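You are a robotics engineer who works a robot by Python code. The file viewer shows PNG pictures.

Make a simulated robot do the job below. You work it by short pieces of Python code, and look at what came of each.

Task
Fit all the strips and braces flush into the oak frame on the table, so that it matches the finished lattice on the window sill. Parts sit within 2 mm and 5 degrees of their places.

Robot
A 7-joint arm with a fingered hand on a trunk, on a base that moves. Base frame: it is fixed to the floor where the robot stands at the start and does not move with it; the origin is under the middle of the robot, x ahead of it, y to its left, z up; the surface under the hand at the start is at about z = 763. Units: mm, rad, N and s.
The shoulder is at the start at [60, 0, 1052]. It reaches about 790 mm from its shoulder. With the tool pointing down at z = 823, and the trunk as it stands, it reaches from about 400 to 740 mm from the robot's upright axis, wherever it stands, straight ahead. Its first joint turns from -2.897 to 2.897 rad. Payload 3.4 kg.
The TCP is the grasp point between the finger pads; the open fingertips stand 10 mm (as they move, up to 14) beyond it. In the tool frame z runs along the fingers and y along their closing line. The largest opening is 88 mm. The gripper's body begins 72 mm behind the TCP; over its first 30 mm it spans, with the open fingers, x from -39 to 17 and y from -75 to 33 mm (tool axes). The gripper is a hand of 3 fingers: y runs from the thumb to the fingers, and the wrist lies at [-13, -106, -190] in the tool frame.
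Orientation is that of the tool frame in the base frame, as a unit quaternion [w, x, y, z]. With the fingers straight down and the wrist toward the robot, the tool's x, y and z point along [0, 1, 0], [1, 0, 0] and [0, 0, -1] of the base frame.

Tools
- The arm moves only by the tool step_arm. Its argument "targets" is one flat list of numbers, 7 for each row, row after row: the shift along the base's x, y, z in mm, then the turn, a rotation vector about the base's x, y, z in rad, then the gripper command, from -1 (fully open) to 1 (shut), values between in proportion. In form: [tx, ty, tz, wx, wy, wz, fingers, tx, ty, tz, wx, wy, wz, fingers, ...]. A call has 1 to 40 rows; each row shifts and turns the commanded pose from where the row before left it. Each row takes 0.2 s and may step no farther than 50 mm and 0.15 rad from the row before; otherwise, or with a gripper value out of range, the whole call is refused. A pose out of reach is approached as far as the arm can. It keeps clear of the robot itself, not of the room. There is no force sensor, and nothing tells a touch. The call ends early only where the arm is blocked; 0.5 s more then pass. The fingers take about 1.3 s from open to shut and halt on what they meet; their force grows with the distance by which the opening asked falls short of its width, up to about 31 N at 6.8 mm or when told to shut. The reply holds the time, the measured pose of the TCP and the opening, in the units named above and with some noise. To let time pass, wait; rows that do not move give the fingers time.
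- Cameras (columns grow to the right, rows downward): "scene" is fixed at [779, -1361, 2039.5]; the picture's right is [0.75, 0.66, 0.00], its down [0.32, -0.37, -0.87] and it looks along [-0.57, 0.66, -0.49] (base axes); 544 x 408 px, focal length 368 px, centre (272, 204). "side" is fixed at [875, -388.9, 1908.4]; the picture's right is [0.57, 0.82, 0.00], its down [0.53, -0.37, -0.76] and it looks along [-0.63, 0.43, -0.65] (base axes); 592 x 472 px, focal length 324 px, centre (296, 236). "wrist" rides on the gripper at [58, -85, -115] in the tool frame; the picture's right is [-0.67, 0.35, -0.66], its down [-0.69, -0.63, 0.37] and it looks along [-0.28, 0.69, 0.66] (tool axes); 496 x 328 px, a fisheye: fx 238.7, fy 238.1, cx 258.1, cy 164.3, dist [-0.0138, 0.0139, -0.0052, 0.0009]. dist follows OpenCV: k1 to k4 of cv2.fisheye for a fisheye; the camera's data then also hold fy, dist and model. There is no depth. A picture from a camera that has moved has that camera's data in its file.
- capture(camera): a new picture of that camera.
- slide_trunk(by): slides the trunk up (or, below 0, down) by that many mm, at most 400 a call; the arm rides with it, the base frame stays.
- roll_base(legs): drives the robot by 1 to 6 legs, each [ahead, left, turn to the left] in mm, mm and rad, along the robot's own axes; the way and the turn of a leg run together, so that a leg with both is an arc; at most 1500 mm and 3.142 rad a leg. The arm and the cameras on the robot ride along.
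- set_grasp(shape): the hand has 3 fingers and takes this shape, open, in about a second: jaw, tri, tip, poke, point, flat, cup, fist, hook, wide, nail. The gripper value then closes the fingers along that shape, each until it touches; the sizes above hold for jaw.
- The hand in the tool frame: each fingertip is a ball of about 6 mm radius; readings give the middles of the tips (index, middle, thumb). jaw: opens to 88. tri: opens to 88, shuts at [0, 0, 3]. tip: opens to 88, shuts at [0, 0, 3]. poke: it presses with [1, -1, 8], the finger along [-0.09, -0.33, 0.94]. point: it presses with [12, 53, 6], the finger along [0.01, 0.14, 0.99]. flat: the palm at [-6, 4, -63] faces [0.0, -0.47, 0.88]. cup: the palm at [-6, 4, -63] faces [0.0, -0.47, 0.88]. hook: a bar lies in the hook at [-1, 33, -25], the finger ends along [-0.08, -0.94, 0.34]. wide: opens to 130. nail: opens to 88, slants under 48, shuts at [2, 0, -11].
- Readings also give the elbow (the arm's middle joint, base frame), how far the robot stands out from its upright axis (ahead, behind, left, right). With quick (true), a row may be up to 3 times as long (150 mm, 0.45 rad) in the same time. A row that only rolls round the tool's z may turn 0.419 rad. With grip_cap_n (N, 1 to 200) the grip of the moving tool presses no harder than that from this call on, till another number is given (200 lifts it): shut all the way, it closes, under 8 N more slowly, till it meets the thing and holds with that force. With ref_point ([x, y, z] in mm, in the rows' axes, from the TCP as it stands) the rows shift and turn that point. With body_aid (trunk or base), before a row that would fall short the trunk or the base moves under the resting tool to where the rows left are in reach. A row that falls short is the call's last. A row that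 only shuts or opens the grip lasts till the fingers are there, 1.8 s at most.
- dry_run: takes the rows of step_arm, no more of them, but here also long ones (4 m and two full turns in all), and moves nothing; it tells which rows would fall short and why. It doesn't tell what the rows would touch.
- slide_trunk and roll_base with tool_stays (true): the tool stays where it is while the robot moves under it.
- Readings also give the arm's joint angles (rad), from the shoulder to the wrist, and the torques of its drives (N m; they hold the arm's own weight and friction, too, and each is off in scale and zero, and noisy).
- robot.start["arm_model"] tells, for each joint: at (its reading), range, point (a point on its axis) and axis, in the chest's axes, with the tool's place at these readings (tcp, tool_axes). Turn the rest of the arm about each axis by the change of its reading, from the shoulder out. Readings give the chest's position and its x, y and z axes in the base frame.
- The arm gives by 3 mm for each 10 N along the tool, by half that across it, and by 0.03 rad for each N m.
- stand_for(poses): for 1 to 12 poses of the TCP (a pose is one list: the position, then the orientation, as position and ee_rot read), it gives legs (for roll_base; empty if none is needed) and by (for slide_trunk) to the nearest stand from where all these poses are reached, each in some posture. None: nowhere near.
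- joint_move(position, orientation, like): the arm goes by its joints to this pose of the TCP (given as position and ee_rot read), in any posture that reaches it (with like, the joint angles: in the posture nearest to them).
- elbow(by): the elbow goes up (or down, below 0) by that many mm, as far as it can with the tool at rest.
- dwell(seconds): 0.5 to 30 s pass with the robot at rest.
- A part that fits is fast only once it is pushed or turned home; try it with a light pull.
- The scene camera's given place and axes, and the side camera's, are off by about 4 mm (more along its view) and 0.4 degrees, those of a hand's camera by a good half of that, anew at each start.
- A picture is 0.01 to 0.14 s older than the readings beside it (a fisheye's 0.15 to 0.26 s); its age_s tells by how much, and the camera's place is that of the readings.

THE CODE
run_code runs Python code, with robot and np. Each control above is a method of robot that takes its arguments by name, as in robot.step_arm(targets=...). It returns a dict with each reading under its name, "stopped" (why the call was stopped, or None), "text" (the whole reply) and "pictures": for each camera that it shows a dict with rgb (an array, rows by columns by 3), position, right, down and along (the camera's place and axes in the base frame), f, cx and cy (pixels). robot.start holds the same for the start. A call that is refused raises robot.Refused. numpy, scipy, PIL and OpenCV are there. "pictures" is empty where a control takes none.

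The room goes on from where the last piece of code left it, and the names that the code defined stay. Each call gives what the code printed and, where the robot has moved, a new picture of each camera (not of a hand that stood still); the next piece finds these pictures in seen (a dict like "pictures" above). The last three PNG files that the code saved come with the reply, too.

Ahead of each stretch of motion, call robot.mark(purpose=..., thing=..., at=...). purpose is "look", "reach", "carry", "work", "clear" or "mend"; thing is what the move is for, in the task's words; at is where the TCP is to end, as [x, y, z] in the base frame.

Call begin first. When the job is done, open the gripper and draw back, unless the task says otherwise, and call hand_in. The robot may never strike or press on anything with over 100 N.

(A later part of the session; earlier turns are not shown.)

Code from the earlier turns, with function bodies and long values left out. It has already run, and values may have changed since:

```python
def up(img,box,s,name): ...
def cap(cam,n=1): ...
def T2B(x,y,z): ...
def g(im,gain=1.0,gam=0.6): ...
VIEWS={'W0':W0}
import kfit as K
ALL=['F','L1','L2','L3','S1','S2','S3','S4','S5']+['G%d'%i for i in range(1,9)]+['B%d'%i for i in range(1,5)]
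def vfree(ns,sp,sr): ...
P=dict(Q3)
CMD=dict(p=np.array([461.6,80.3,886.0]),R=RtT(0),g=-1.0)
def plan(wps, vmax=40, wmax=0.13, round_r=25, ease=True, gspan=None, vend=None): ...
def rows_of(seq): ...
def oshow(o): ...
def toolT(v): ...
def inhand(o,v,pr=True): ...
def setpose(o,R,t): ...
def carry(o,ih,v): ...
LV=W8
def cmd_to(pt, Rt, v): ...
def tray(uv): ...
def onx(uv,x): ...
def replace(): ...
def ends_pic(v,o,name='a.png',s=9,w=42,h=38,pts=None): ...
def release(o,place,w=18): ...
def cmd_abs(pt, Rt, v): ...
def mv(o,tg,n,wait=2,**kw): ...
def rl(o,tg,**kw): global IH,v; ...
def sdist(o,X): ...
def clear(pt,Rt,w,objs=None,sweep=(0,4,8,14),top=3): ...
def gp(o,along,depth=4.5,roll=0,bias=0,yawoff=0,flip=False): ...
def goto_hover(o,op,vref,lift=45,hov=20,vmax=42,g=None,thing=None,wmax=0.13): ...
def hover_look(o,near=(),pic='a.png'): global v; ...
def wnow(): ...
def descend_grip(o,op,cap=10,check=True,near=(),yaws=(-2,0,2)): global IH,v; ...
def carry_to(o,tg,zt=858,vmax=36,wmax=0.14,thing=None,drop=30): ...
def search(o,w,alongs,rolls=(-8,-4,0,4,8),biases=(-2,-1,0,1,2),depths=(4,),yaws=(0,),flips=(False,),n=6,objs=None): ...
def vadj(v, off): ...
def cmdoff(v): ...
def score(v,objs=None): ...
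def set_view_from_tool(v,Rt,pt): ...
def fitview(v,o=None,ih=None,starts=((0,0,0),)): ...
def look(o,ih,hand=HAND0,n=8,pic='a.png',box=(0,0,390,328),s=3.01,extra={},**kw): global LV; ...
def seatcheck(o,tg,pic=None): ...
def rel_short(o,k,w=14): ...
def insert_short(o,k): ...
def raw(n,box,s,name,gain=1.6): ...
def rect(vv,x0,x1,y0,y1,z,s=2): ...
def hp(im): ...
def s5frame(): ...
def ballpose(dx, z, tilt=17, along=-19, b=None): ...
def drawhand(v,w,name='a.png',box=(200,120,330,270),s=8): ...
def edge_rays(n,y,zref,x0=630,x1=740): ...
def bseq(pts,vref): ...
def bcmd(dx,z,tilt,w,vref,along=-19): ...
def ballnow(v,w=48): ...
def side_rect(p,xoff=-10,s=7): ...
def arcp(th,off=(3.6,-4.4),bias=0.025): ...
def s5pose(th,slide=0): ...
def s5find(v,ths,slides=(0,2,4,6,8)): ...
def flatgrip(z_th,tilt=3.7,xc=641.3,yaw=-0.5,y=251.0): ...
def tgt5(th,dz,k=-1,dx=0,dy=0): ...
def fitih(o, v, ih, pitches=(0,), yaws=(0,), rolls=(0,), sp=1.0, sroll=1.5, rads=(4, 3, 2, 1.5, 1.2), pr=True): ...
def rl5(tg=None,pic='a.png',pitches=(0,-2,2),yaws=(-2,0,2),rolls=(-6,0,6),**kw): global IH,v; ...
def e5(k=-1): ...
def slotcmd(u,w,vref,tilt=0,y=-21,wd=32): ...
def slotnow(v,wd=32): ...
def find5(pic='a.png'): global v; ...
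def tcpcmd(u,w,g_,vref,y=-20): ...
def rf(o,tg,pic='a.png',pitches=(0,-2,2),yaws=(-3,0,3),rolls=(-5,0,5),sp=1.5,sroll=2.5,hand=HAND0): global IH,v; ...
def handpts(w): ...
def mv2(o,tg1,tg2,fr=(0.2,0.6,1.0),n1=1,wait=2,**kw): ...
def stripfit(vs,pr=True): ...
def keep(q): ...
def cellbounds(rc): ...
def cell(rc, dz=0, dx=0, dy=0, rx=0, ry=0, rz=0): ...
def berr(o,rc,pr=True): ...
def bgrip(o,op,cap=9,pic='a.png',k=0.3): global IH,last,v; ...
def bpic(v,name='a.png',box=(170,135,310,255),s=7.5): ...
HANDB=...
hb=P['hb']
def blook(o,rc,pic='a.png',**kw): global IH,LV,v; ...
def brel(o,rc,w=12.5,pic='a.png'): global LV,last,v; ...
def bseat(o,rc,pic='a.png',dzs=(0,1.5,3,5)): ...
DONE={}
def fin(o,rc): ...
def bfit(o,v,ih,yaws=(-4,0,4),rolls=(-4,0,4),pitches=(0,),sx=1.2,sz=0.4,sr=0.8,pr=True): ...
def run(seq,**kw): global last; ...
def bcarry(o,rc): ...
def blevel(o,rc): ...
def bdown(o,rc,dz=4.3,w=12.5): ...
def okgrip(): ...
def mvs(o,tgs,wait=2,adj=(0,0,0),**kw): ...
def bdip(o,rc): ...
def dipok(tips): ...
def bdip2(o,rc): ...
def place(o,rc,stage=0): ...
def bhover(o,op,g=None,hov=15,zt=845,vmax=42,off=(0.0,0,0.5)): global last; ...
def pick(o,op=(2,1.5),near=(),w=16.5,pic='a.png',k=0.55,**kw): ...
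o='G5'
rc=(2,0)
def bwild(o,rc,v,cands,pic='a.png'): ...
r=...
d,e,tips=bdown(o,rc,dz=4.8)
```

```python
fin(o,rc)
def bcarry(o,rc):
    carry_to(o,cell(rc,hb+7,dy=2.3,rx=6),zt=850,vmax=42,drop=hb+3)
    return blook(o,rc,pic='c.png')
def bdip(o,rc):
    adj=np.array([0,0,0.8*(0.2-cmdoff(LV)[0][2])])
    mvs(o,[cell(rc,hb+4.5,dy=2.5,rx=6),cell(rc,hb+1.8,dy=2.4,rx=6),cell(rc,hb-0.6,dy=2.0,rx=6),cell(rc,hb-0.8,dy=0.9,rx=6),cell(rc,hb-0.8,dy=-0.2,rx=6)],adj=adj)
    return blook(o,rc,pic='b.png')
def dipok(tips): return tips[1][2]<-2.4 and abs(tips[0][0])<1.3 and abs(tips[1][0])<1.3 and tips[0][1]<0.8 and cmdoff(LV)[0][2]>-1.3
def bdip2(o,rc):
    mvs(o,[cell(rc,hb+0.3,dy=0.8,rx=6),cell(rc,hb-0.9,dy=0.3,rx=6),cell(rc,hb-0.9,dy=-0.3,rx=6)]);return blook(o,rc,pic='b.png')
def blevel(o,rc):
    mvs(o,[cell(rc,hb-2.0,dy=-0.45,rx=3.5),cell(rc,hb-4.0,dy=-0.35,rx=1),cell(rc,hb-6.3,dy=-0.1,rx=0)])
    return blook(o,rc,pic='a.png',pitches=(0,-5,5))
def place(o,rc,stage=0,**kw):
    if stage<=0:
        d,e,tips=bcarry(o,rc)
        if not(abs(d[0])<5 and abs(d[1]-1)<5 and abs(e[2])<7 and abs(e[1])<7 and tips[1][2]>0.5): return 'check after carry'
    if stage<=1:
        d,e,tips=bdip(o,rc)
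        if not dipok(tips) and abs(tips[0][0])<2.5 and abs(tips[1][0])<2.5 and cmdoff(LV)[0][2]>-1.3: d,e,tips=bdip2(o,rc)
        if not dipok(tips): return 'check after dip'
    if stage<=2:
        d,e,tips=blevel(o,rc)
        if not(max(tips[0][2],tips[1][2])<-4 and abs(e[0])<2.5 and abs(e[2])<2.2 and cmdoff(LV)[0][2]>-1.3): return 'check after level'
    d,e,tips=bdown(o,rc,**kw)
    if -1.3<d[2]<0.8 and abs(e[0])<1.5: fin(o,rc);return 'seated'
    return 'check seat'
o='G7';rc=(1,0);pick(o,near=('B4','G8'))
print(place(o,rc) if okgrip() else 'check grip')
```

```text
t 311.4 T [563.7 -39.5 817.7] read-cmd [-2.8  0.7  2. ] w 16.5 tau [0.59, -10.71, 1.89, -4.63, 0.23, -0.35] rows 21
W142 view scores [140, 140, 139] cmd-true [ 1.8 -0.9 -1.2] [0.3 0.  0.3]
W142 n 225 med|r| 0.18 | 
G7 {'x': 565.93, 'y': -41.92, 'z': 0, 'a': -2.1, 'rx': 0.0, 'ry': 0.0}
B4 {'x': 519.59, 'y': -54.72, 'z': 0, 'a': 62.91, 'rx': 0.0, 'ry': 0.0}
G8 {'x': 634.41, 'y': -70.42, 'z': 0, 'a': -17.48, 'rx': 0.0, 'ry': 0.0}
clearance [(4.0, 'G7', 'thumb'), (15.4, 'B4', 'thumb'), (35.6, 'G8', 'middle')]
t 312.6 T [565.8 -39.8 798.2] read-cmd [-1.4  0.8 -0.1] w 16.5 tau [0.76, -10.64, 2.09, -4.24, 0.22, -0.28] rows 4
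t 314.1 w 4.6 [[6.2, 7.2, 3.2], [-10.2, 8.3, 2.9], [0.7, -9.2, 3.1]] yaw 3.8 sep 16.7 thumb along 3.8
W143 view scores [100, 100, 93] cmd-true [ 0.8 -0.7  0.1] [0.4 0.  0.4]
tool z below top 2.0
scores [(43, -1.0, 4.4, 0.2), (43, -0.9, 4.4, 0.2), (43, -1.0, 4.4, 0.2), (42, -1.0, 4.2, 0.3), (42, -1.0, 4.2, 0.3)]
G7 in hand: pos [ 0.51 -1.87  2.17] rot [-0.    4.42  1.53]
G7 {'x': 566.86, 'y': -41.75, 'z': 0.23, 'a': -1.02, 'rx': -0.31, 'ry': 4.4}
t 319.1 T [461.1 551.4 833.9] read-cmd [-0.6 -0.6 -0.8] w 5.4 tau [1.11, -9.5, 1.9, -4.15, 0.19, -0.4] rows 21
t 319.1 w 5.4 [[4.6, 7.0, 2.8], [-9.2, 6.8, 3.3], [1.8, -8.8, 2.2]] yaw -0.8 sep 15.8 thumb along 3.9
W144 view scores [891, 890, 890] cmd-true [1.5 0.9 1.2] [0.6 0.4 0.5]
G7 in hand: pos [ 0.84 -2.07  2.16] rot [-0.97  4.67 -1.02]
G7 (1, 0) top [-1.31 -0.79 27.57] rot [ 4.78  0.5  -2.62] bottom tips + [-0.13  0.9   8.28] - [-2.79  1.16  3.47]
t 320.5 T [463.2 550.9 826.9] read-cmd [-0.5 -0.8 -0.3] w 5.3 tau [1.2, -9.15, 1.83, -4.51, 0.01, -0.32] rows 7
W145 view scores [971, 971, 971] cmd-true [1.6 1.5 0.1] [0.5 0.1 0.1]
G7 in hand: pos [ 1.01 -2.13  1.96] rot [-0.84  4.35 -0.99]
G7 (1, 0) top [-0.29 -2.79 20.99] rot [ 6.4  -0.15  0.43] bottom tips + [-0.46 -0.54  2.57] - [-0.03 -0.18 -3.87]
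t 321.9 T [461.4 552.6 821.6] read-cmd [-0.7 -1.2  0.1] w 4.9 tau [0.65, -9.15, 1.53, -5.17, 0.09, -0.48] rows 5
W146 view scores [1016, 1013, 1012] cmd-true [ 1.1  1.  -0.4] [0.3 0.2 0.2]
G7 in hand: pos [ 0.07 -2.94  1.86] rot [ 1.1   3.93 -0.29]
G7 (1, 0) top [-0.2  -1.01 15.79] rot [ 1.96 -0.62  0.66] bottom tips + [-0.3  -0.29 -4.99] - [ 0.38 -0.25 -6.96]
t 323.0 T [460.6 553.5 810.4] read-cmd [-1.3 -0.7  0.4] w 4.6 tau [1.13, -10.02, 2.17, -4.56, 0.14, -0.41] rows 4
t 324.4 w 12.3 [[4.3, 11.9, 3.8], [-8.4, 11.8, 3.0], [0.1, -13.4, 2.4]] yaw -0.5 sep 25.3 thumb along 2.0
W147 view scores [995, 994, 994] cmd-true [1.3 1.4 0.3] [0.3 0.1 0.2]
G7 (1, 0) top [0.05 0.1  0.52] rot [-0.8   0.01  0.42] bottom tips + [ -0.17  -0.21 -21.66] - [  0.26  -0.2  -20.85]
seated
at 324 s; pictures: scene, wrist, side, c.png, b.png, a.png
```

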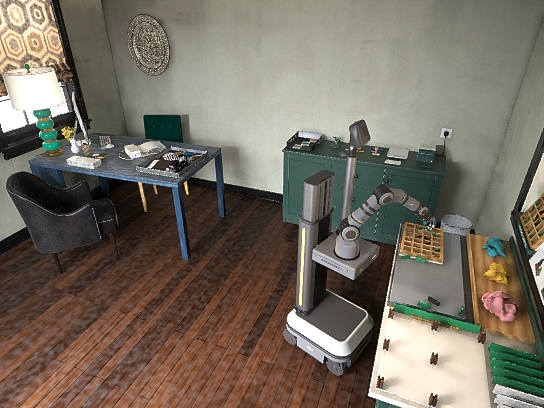

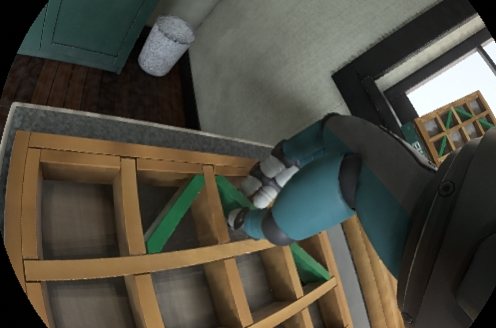

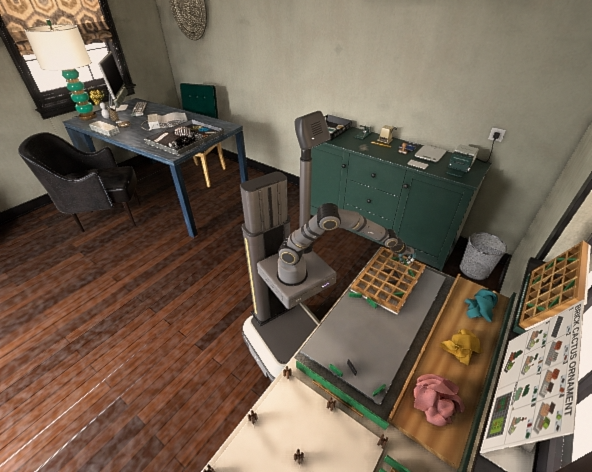

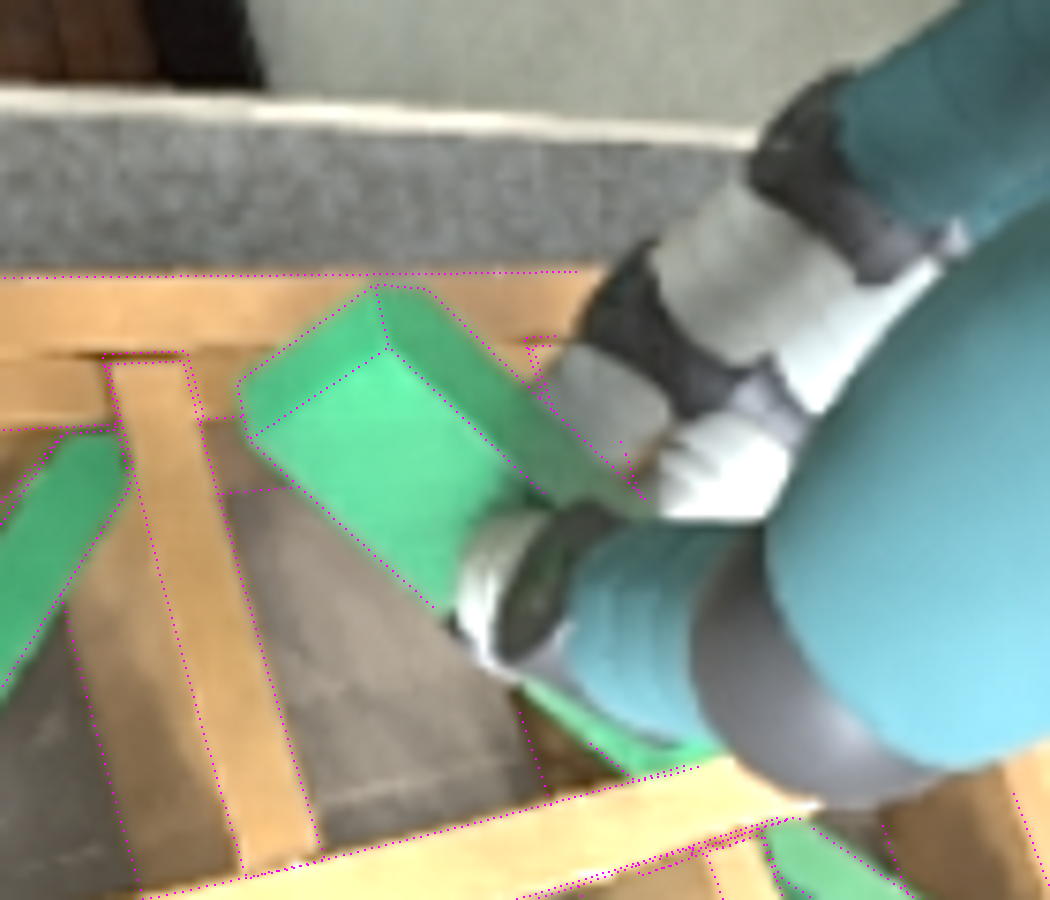

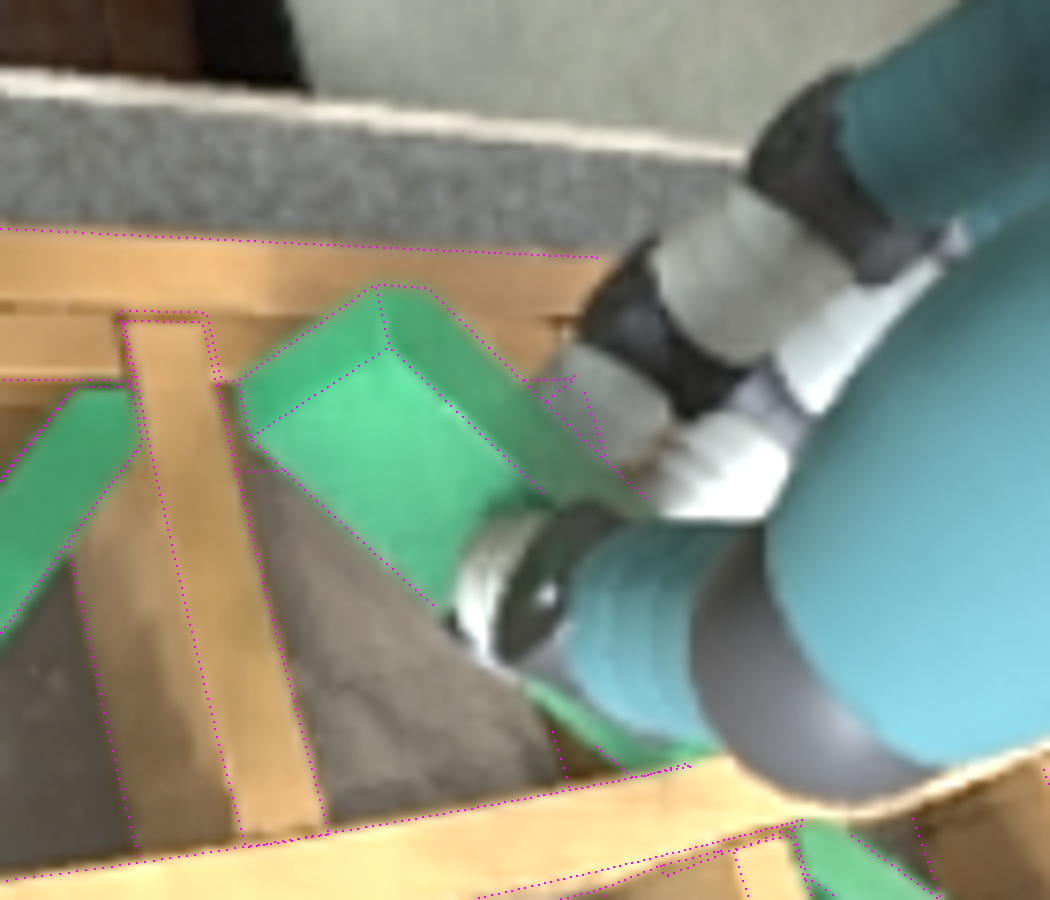

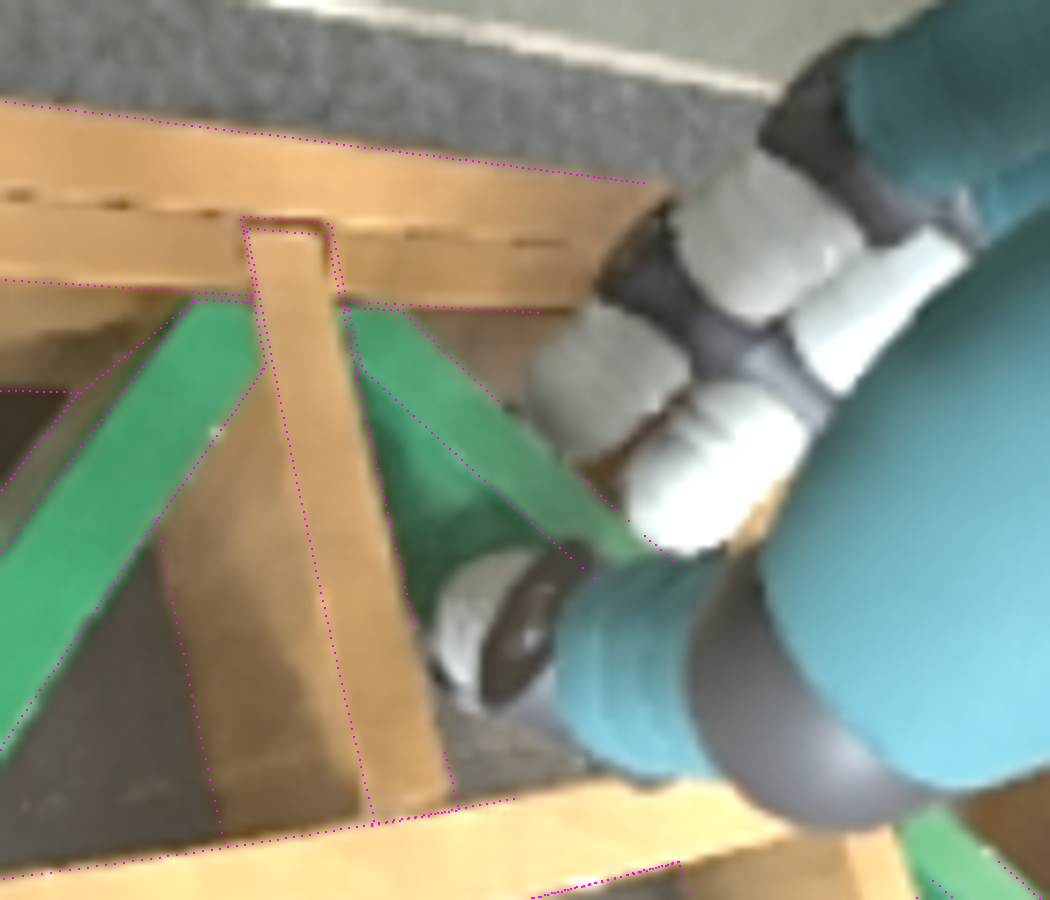

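```python
def mvcheck(q,names):
    vs=[VIEWS[n] for n in names if q in VIEWS[n]['objs']];rcq=DONE[q];setpose(q,*cell(rcq))
    f={q+'.'+k:(P[q+'.'+k],s) for k,s in (('x',.6),('y',.6),('z',1.5),('a',1),('rx',1.5),('ry',1.5))}
    sd=K.fit(vs,P,f,rads=(2,1.5,1.2),only=[q],verbose=False);d,e,t=berr(q,rcq,False);print(q,rcq,'views',len(vs),'pos',np.round(d,2),'rot',np.round(e,1),'sd z %.2f'%sd[q+'.z']);replace()
mvcheck('G5',['W141','W144','W145','W146','W147'])
o='G8';rc=(1,5);pick(o)
print(place(o,rc) if okgrip() else 'check grip')
```

```text
G5 (2, 0) views 5 pos [ 0.42 -0.02  0.4 ] rot [1.5 0.8 0.8] sd z 0.13
t 329.6 T [634.3 -69.1 815.5] read-cmd [-0.7 -0.6 -0.2] w 16.0 tau [0.73, -13.62, 0.82, -4.97, 0.12, -0.42] rows 22
W148 view scores [48, 47, 46] cmd-true [-0.4  1.1 -0.5] [ 0.5  0.1 -0.1]
W148 n 68 med|r| 0.10 | 
G8 {'x': 634.37, 'y': -70.44, 'z': 0, 'a': -17.97, 'rx': 0.0, 'ry': 0.0}
clearance [(3.7, 'G8', 'thumb'), (58.0, 'B4', 'thumb'), (100.1, 'G6', 'thumb')]
t 330.7 T [634.3 -67.5 799.3] read-cmd [-0.5  0.4  0.7] w 16.0 tau [0.45, -12.47, 0.85, -5.27, 0.1, -0.38] rows 4
t 332.0 w 5.3 [[6.1, 6.0, 2.4], [-9.4, 7.8, 3.2], [-0.8, -9.0, 2.0]] yaw 6.6 sep 15.7 thumb along 2.7
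Traceback (most recent call last):
  File "code142", line 16, in pick
    bgrip(o,op,pic=pic,k=k)
    ~~~~~^^^^^^^^^^^^^^^^^^
  File "code132", line 11, in bgrip
    ALL.remove(o);v=look(None,None,hand=HAND0,pic=None);ALL.append(o);v['objs'].append(o)
                    ~~~~^^^^^^^^^^^^^^^^^^^^^^^^^^^^^^^
  File "code67", line 26, in look
    v=snap(nm,n);prep(nm,ALL,hand);fitview(v,o,ih);LV=v
                                   ~~~~~~~^^^^^^^^
  File "code67", line 19, in fitview
    K.fit([v],P,vfree([n],1.5,.2),rads=(3,2.2,1.6,1.2),only=static,verbose=False)
    ~~~~~^^^^^^^^^^^^^^^^^^^^^^^^^^^^^^^^^^^^^^^^^^^^^^^^^^^^^^^^^^^^^^^^^^^^^^^^
ValueError: need at least one array to concatenate
at 332 s; pictures: scene, wrist, side, b.png
```

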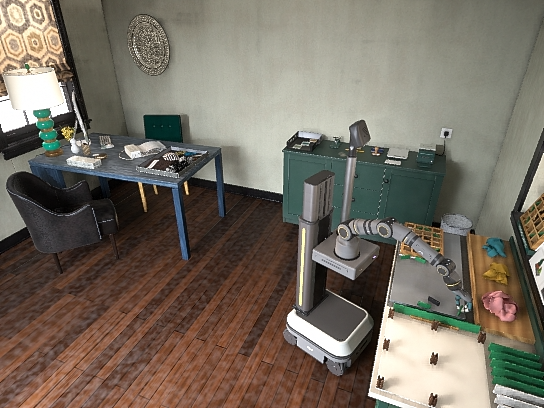

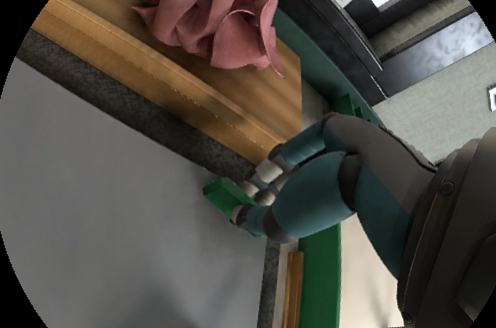

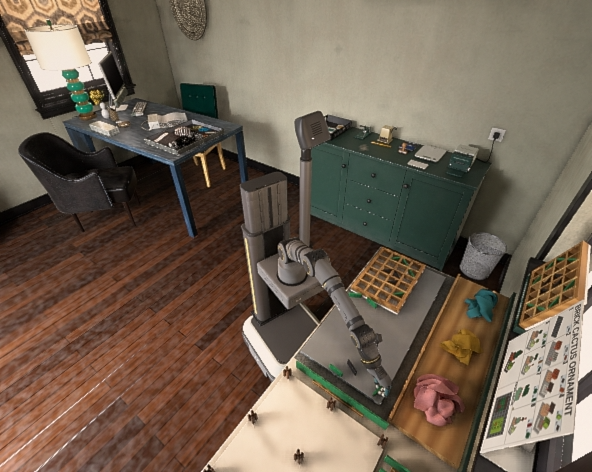

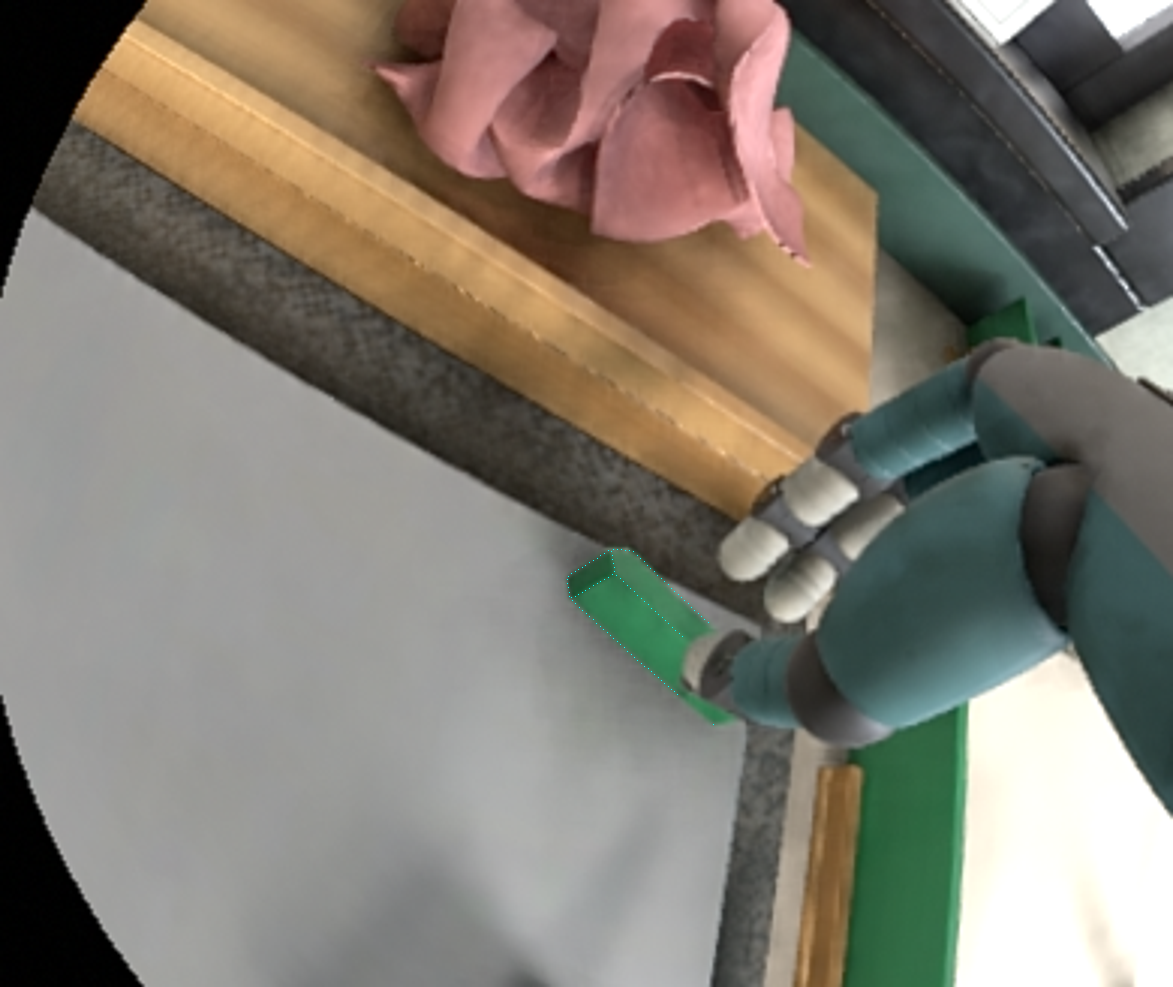

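```python
_fitview=fitview
def fitview(v,o=None,ih=None,starts=None):
    n=v['name'];c=v['cmd']
    for k in vfree([n],1,1):P[k]=0.
    set_view_from_tool(v,c['R'],c['p']-[0,0,.3])
    S=K.samples(v,P,[q for q in v['objs'] if q!=o])
    if sum(len(s['u']) for s in S)<25:
        print(n,'no landmarks: commanded pose used')
        if o: carry(o,ih,v)
        return
    _fitview(v,o,ih)
R0,t0=K.pose(o,P)
v=look(None,None,hand=HANDB,pic=None);ALL.append(o);v['objs'].append(o)
Rt,pt=toolT(v);IH=(Rt.T@R0,Rt.T@(t0+[0,0,.3]-pt));print('tool z below top %.1f'%(t0[2]-pt[2]))
bfit(o,v,IH,sz=0.7,yaws=(-4,0,4,7),rolls=(-3,2,6));IH=inhand(o,v);oshow(o);bpic(v)
```

```text
W150 no landmarks: commanded pose used
tool z below top 1.9
scores [(61, -14.7, 2.0, -0.2), (61, -14.6, 1.9, -0.1), (60, -14.5, 1.9, -0.0), (60, -14.6, 1.7, 0.1), (60, -14.6, 1.7, 0.1)]
G8 in hand: pos [ 0.55 -3.82  1.68] rot [0.74 2.02 3.28]
G8 {'x': 634.12, 'y': -71.74, 'z': -0.22, 'a': -14.69, 'rx': 0.8, 'ry': 2.0}
at 332 s; pictures: a.png
```

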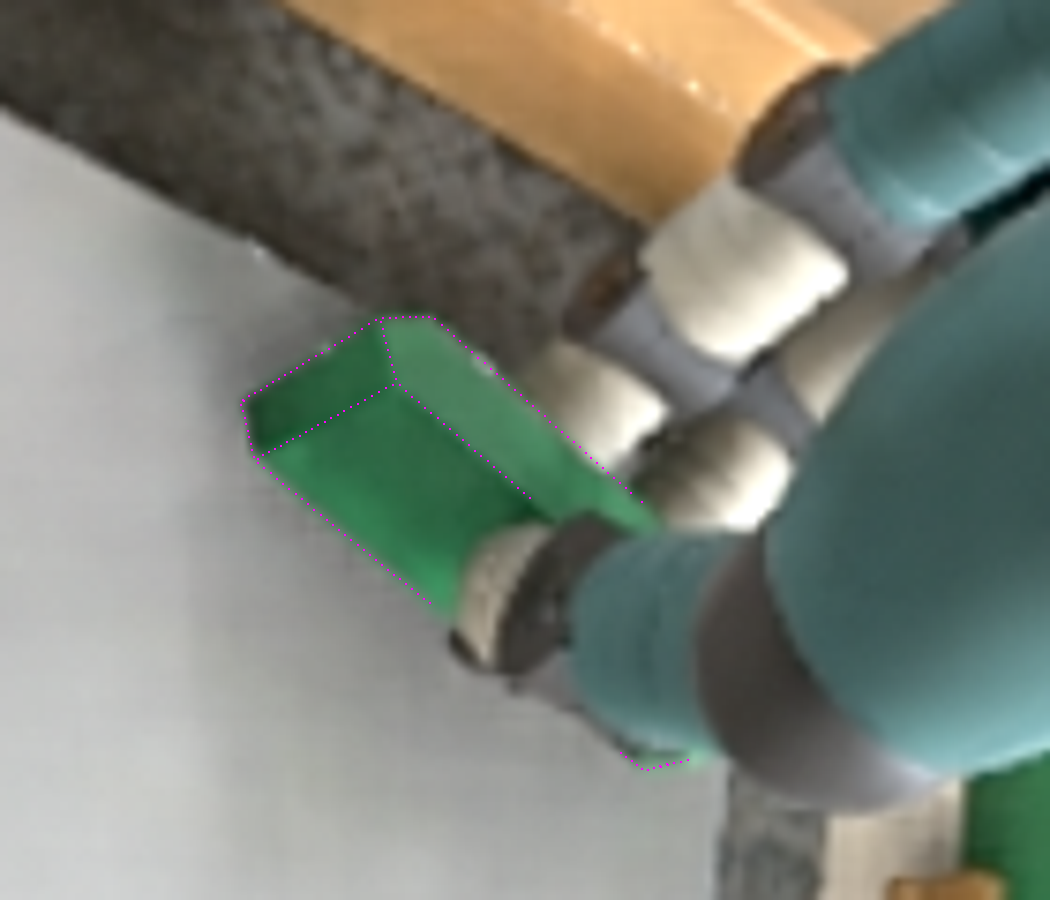

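```python
print(place(o,rc))
```

```text
t 336.0 T [469.7 304.9 835.3] read-cmd [ 0.5  0.1 -0.3] w 5.9 tau [0.93, -6.61, -0.47, -4.63, -0.25, 0.06] rows 17
t 336.0 w 5.9 [[6.1, 6.0, 2.4], [-9.8, 8.4, 3.0], [-1.5, -8.7, 2.5]] yaw 8.6 sep 15.7 thumb along 2.7
W151 view scores [1365, 1365, 1365] cmd-true [-1.3 -0.3 -0.1] [ 0.1 -0.1  0.1]
G8 in hand: pos [ 0.54 -3.94  1.79] rot [0.73 3.77 1.93]
G8 (1, 5) top [ 0.73  1.04 29.22] rot [ 5.92  1.83 -1.34] bottom tips + [ 0.78  3.13 10.54] - [-0.66  3.45  4.6 ]
t 337.7 T [466.7 303.4 826.8] read-cmd [ 0.5  0.6 -0.7] w 6.0 tau [0.96, -6.51, -0.16, -3.99, -0.26, 0.23] rows 7
W152 view scores [1359, 1359, 1358] cmd-true [-1.1  0.1  0.4] [0.1 0.2 0.2]
G8 in hand: pos [ 0.79 -4.35  1.8 ] rot [1.06 6.05 3.92]
G8 (1, 5) top [ 0.33 -3.31 20.57] rot [6.52 1.92 2.02] bottom tips + [-1.4  -1.06  2.24] - [ 0.52 -0.65 -4.35]
t 338.8 T [466.5 302.9 827.9] read-cmd [-0.1 -0.5  0.3] w 5.0 tau [0.54, -6.88, -0.46, -3.63, -0.34, 0.09] rows 5
W153 view scores [1301, 1301, 1301] cmd-true [-1.5 -0.3 -0.4] [ 0.4 -0.   0.2]
G8 in hand: pos [ 0.17 -3.84  2.01] rot [-0.16  4.05  3.04]
G8 (1, 5) top [-0.63 -1.48 21.73] rot [ 4.37 -1.96 -1.  ] bottom tips + [0.6  0.08 2.24] - [-0.34  0.26 -2.19]
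check after dip
at 339 s; pictures: scene, wrist, side, c.png, b.png
```

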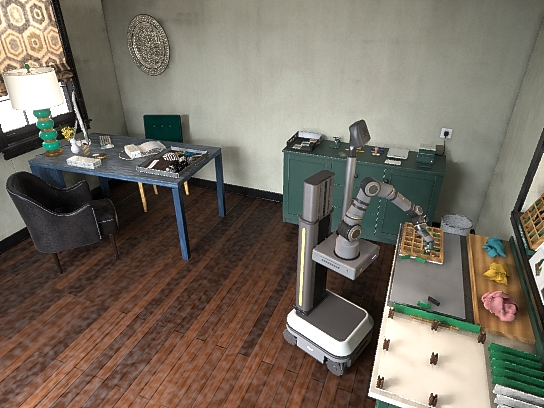

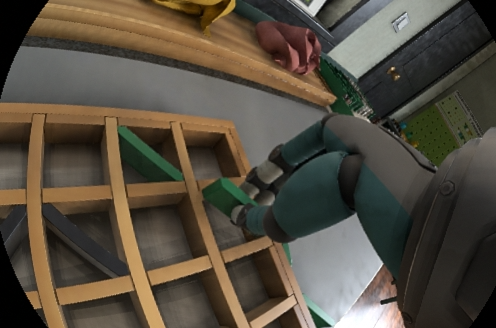

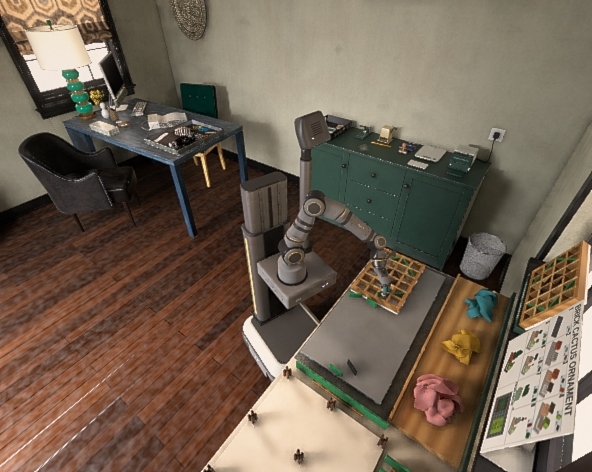

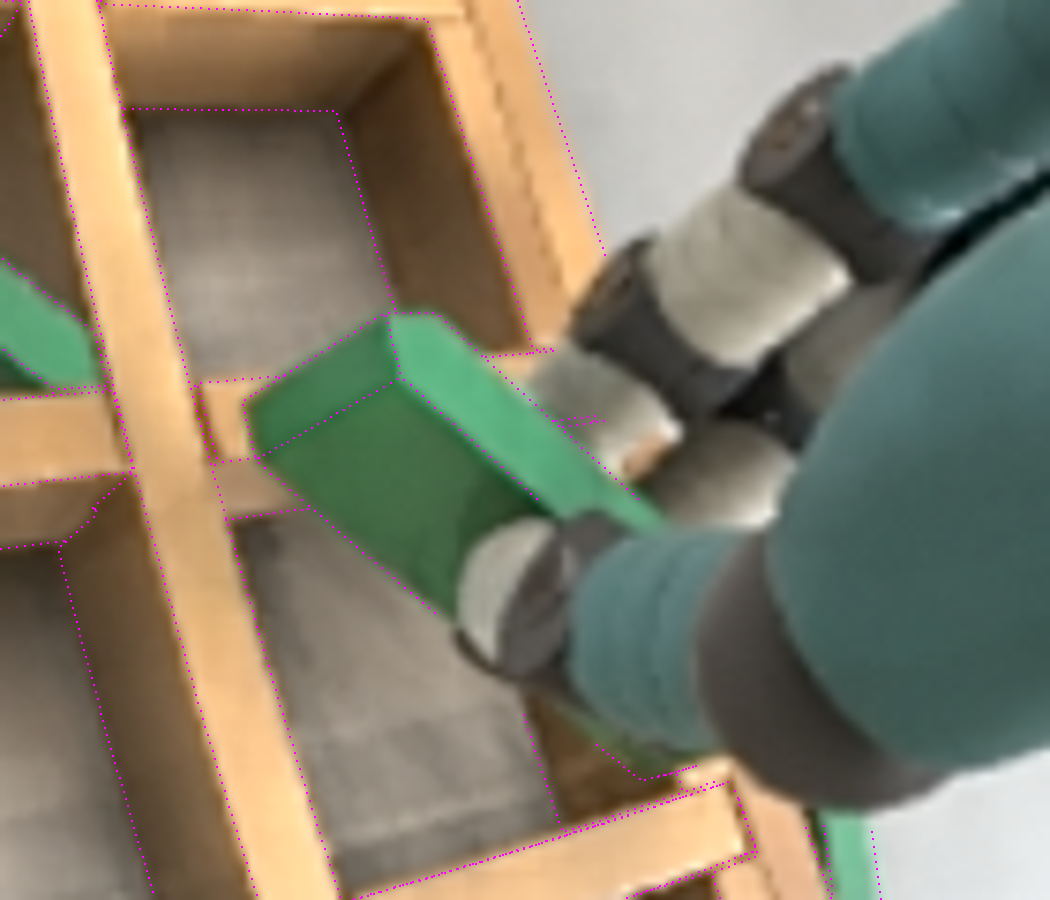

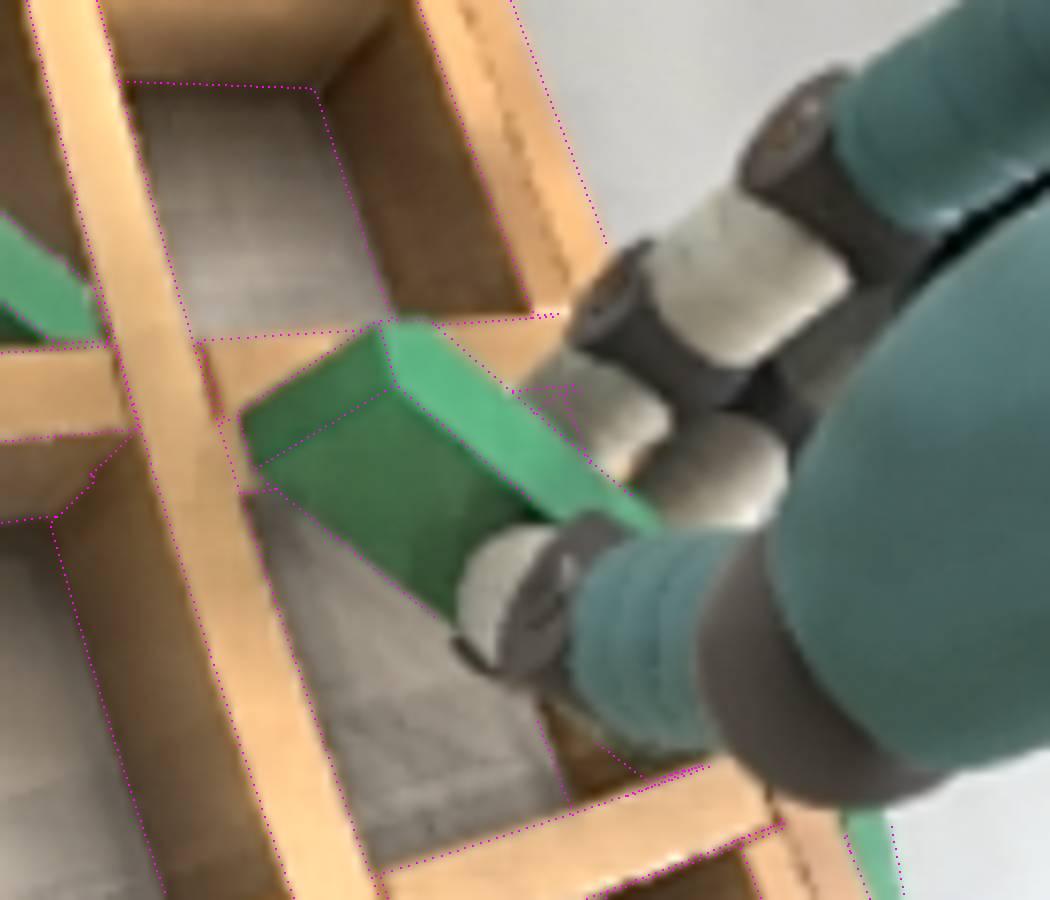

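```python
print(place(o,rc,2))
```

```text
t 339.9 T [467.  303.  821.4] read-cmd [-0.9 -0.9  0.3] w 5.0 tau [0.61, -6.97, -0.63, -3.81, -0.34, 0.23] rows 5
W154 view scores [1352, 1351, 1345] cmd-true [-0.5  0.3 -0.9] [-0.   0.1  0.2]
G8 in hand: pos [ 0.35 -3.79  1.95] rot [0.11 3.51 3.92]
G8 (1, 5) top [-0.06 -1.22 15.96] rot [ 0.64 -0.34  0.85] bottom tips + [-0.36 -0.98 -5.49] - [ 0.5  -0.97 -6.14]
t 341.0 T [468.1 304.1 809.4] read-cmd [-0.2 -0.2  0. ] w 5.0 tau [1.06, -7.51, -0.21, -3.93, -0.26, -0.12] rows 4
t 342.7 w 12.9 [[5.6, 12.5, 2.7], [-9.2, 11.5, 3.4], [0.1, -13.2, 1.8]] yaw -3.9 sep 25.3 thumb along 0.2
W155 view scores [1198, 1197, 1196] cmd-true [-1.2 -0.1 -0.2] [0.4 0.2 0.1]
G8 (1, 5) top [0.12 0.12 0.53] rot [-0.45  0.65  0.07] bottom tips + [ -0.16  -0.05 -21.47] - [ -0.09  -0.05 -21.02]
seated
at 343 s; pictures: scene, wrist, side, a.png
```

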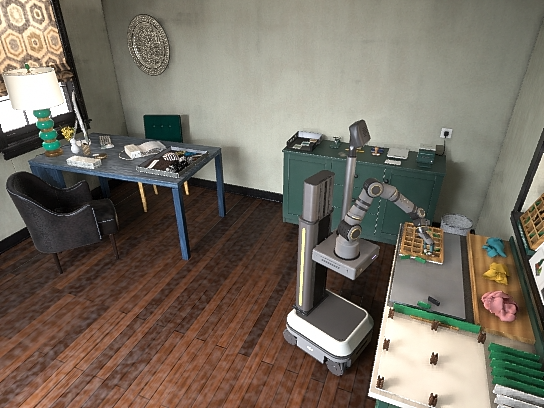

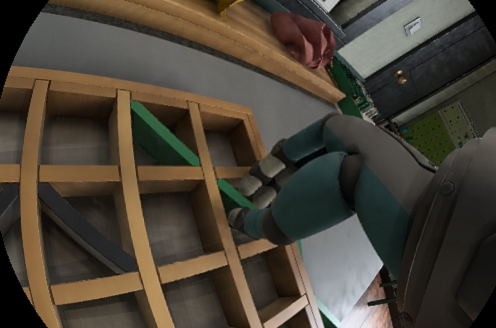

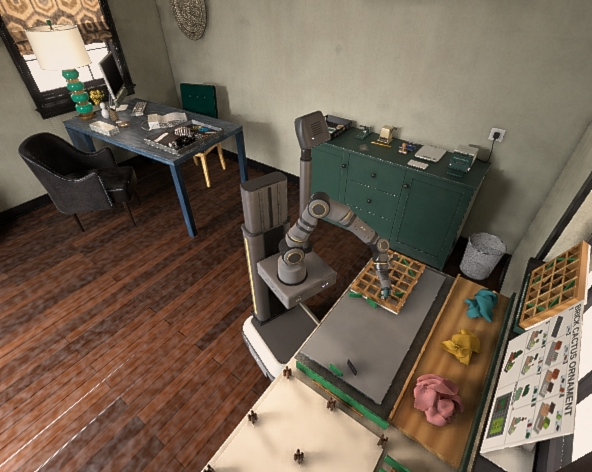

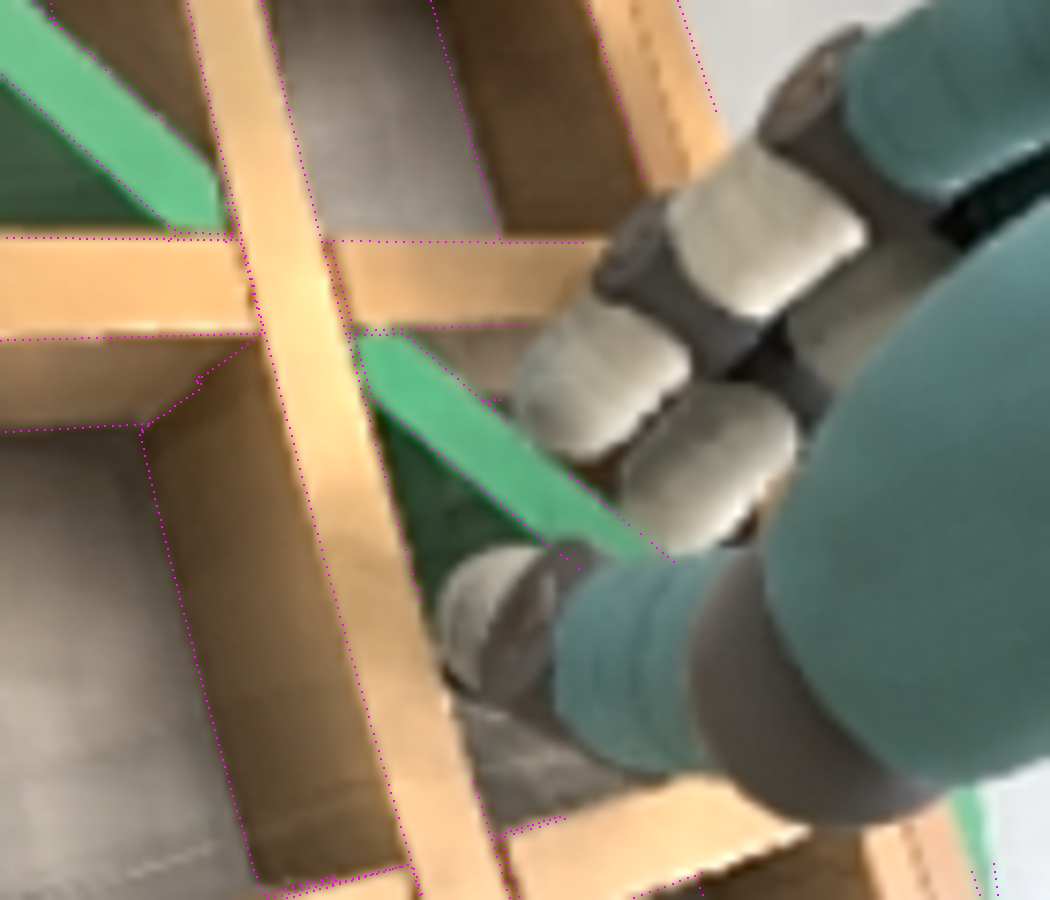

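```python
raw('W142',(0,0,496,328),2.4,'a.png');sc_=cap('scene',12);up(g(sc_['rgb'],1.3,.85),(365,270,505,408),7,'b.png')
for q,fl in (('B4',False),('G6',False),('G6',True)):
    pt,Rt=gp(q,2,1.5,0,0,0,fl);p0=CMD['p']
    seq=plan([(p0+[0,0,35],None,None),(pt+[0,0,45],Rt,None),(pt,Rt,None)],vmax=42)
    print(q,fl,len(seq),robot.dry_run(targets=rows_of(seq))['text'][:500])
```

```text
B4 False 19 every row is in reach
fingertips at the last pose, as now bent (base frame): [[506.0, 121.0, 796.0], [519.0, 119.0, 796.0], [507.0, 96.0, 797.0]]
G6 False 22 would fall short: row 19, 20 (row 19: joint 6 at its end (1 is at the shoulder); short by 4.0 mm and 0.017 rad; no clear posture reaches the last pose from here; it does with the base 100.0 mm ahead and 0.0 to the left; it does with the tool turned by [0.14, -0.506, 0.0] rad about the base axes; with body_aid the robot looks for a place from which the rows are in reach)
fingertips at the last pose, as now bent (base frame): [[477.0, 62.0, 796.0], [490.0, 66.0, 796.0], [488.0, 39.0, 797.0]]
G6 True 14 every row is in reach
fingertips at the last pose, as now bent (base frame): [[496.0, 43.0, 795.0], [482.0, 39.0, 796.0], [485.0, 66.0, 796.0]]
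at 343 s; pictures: scene, wrist, side, a.png, b.png
```

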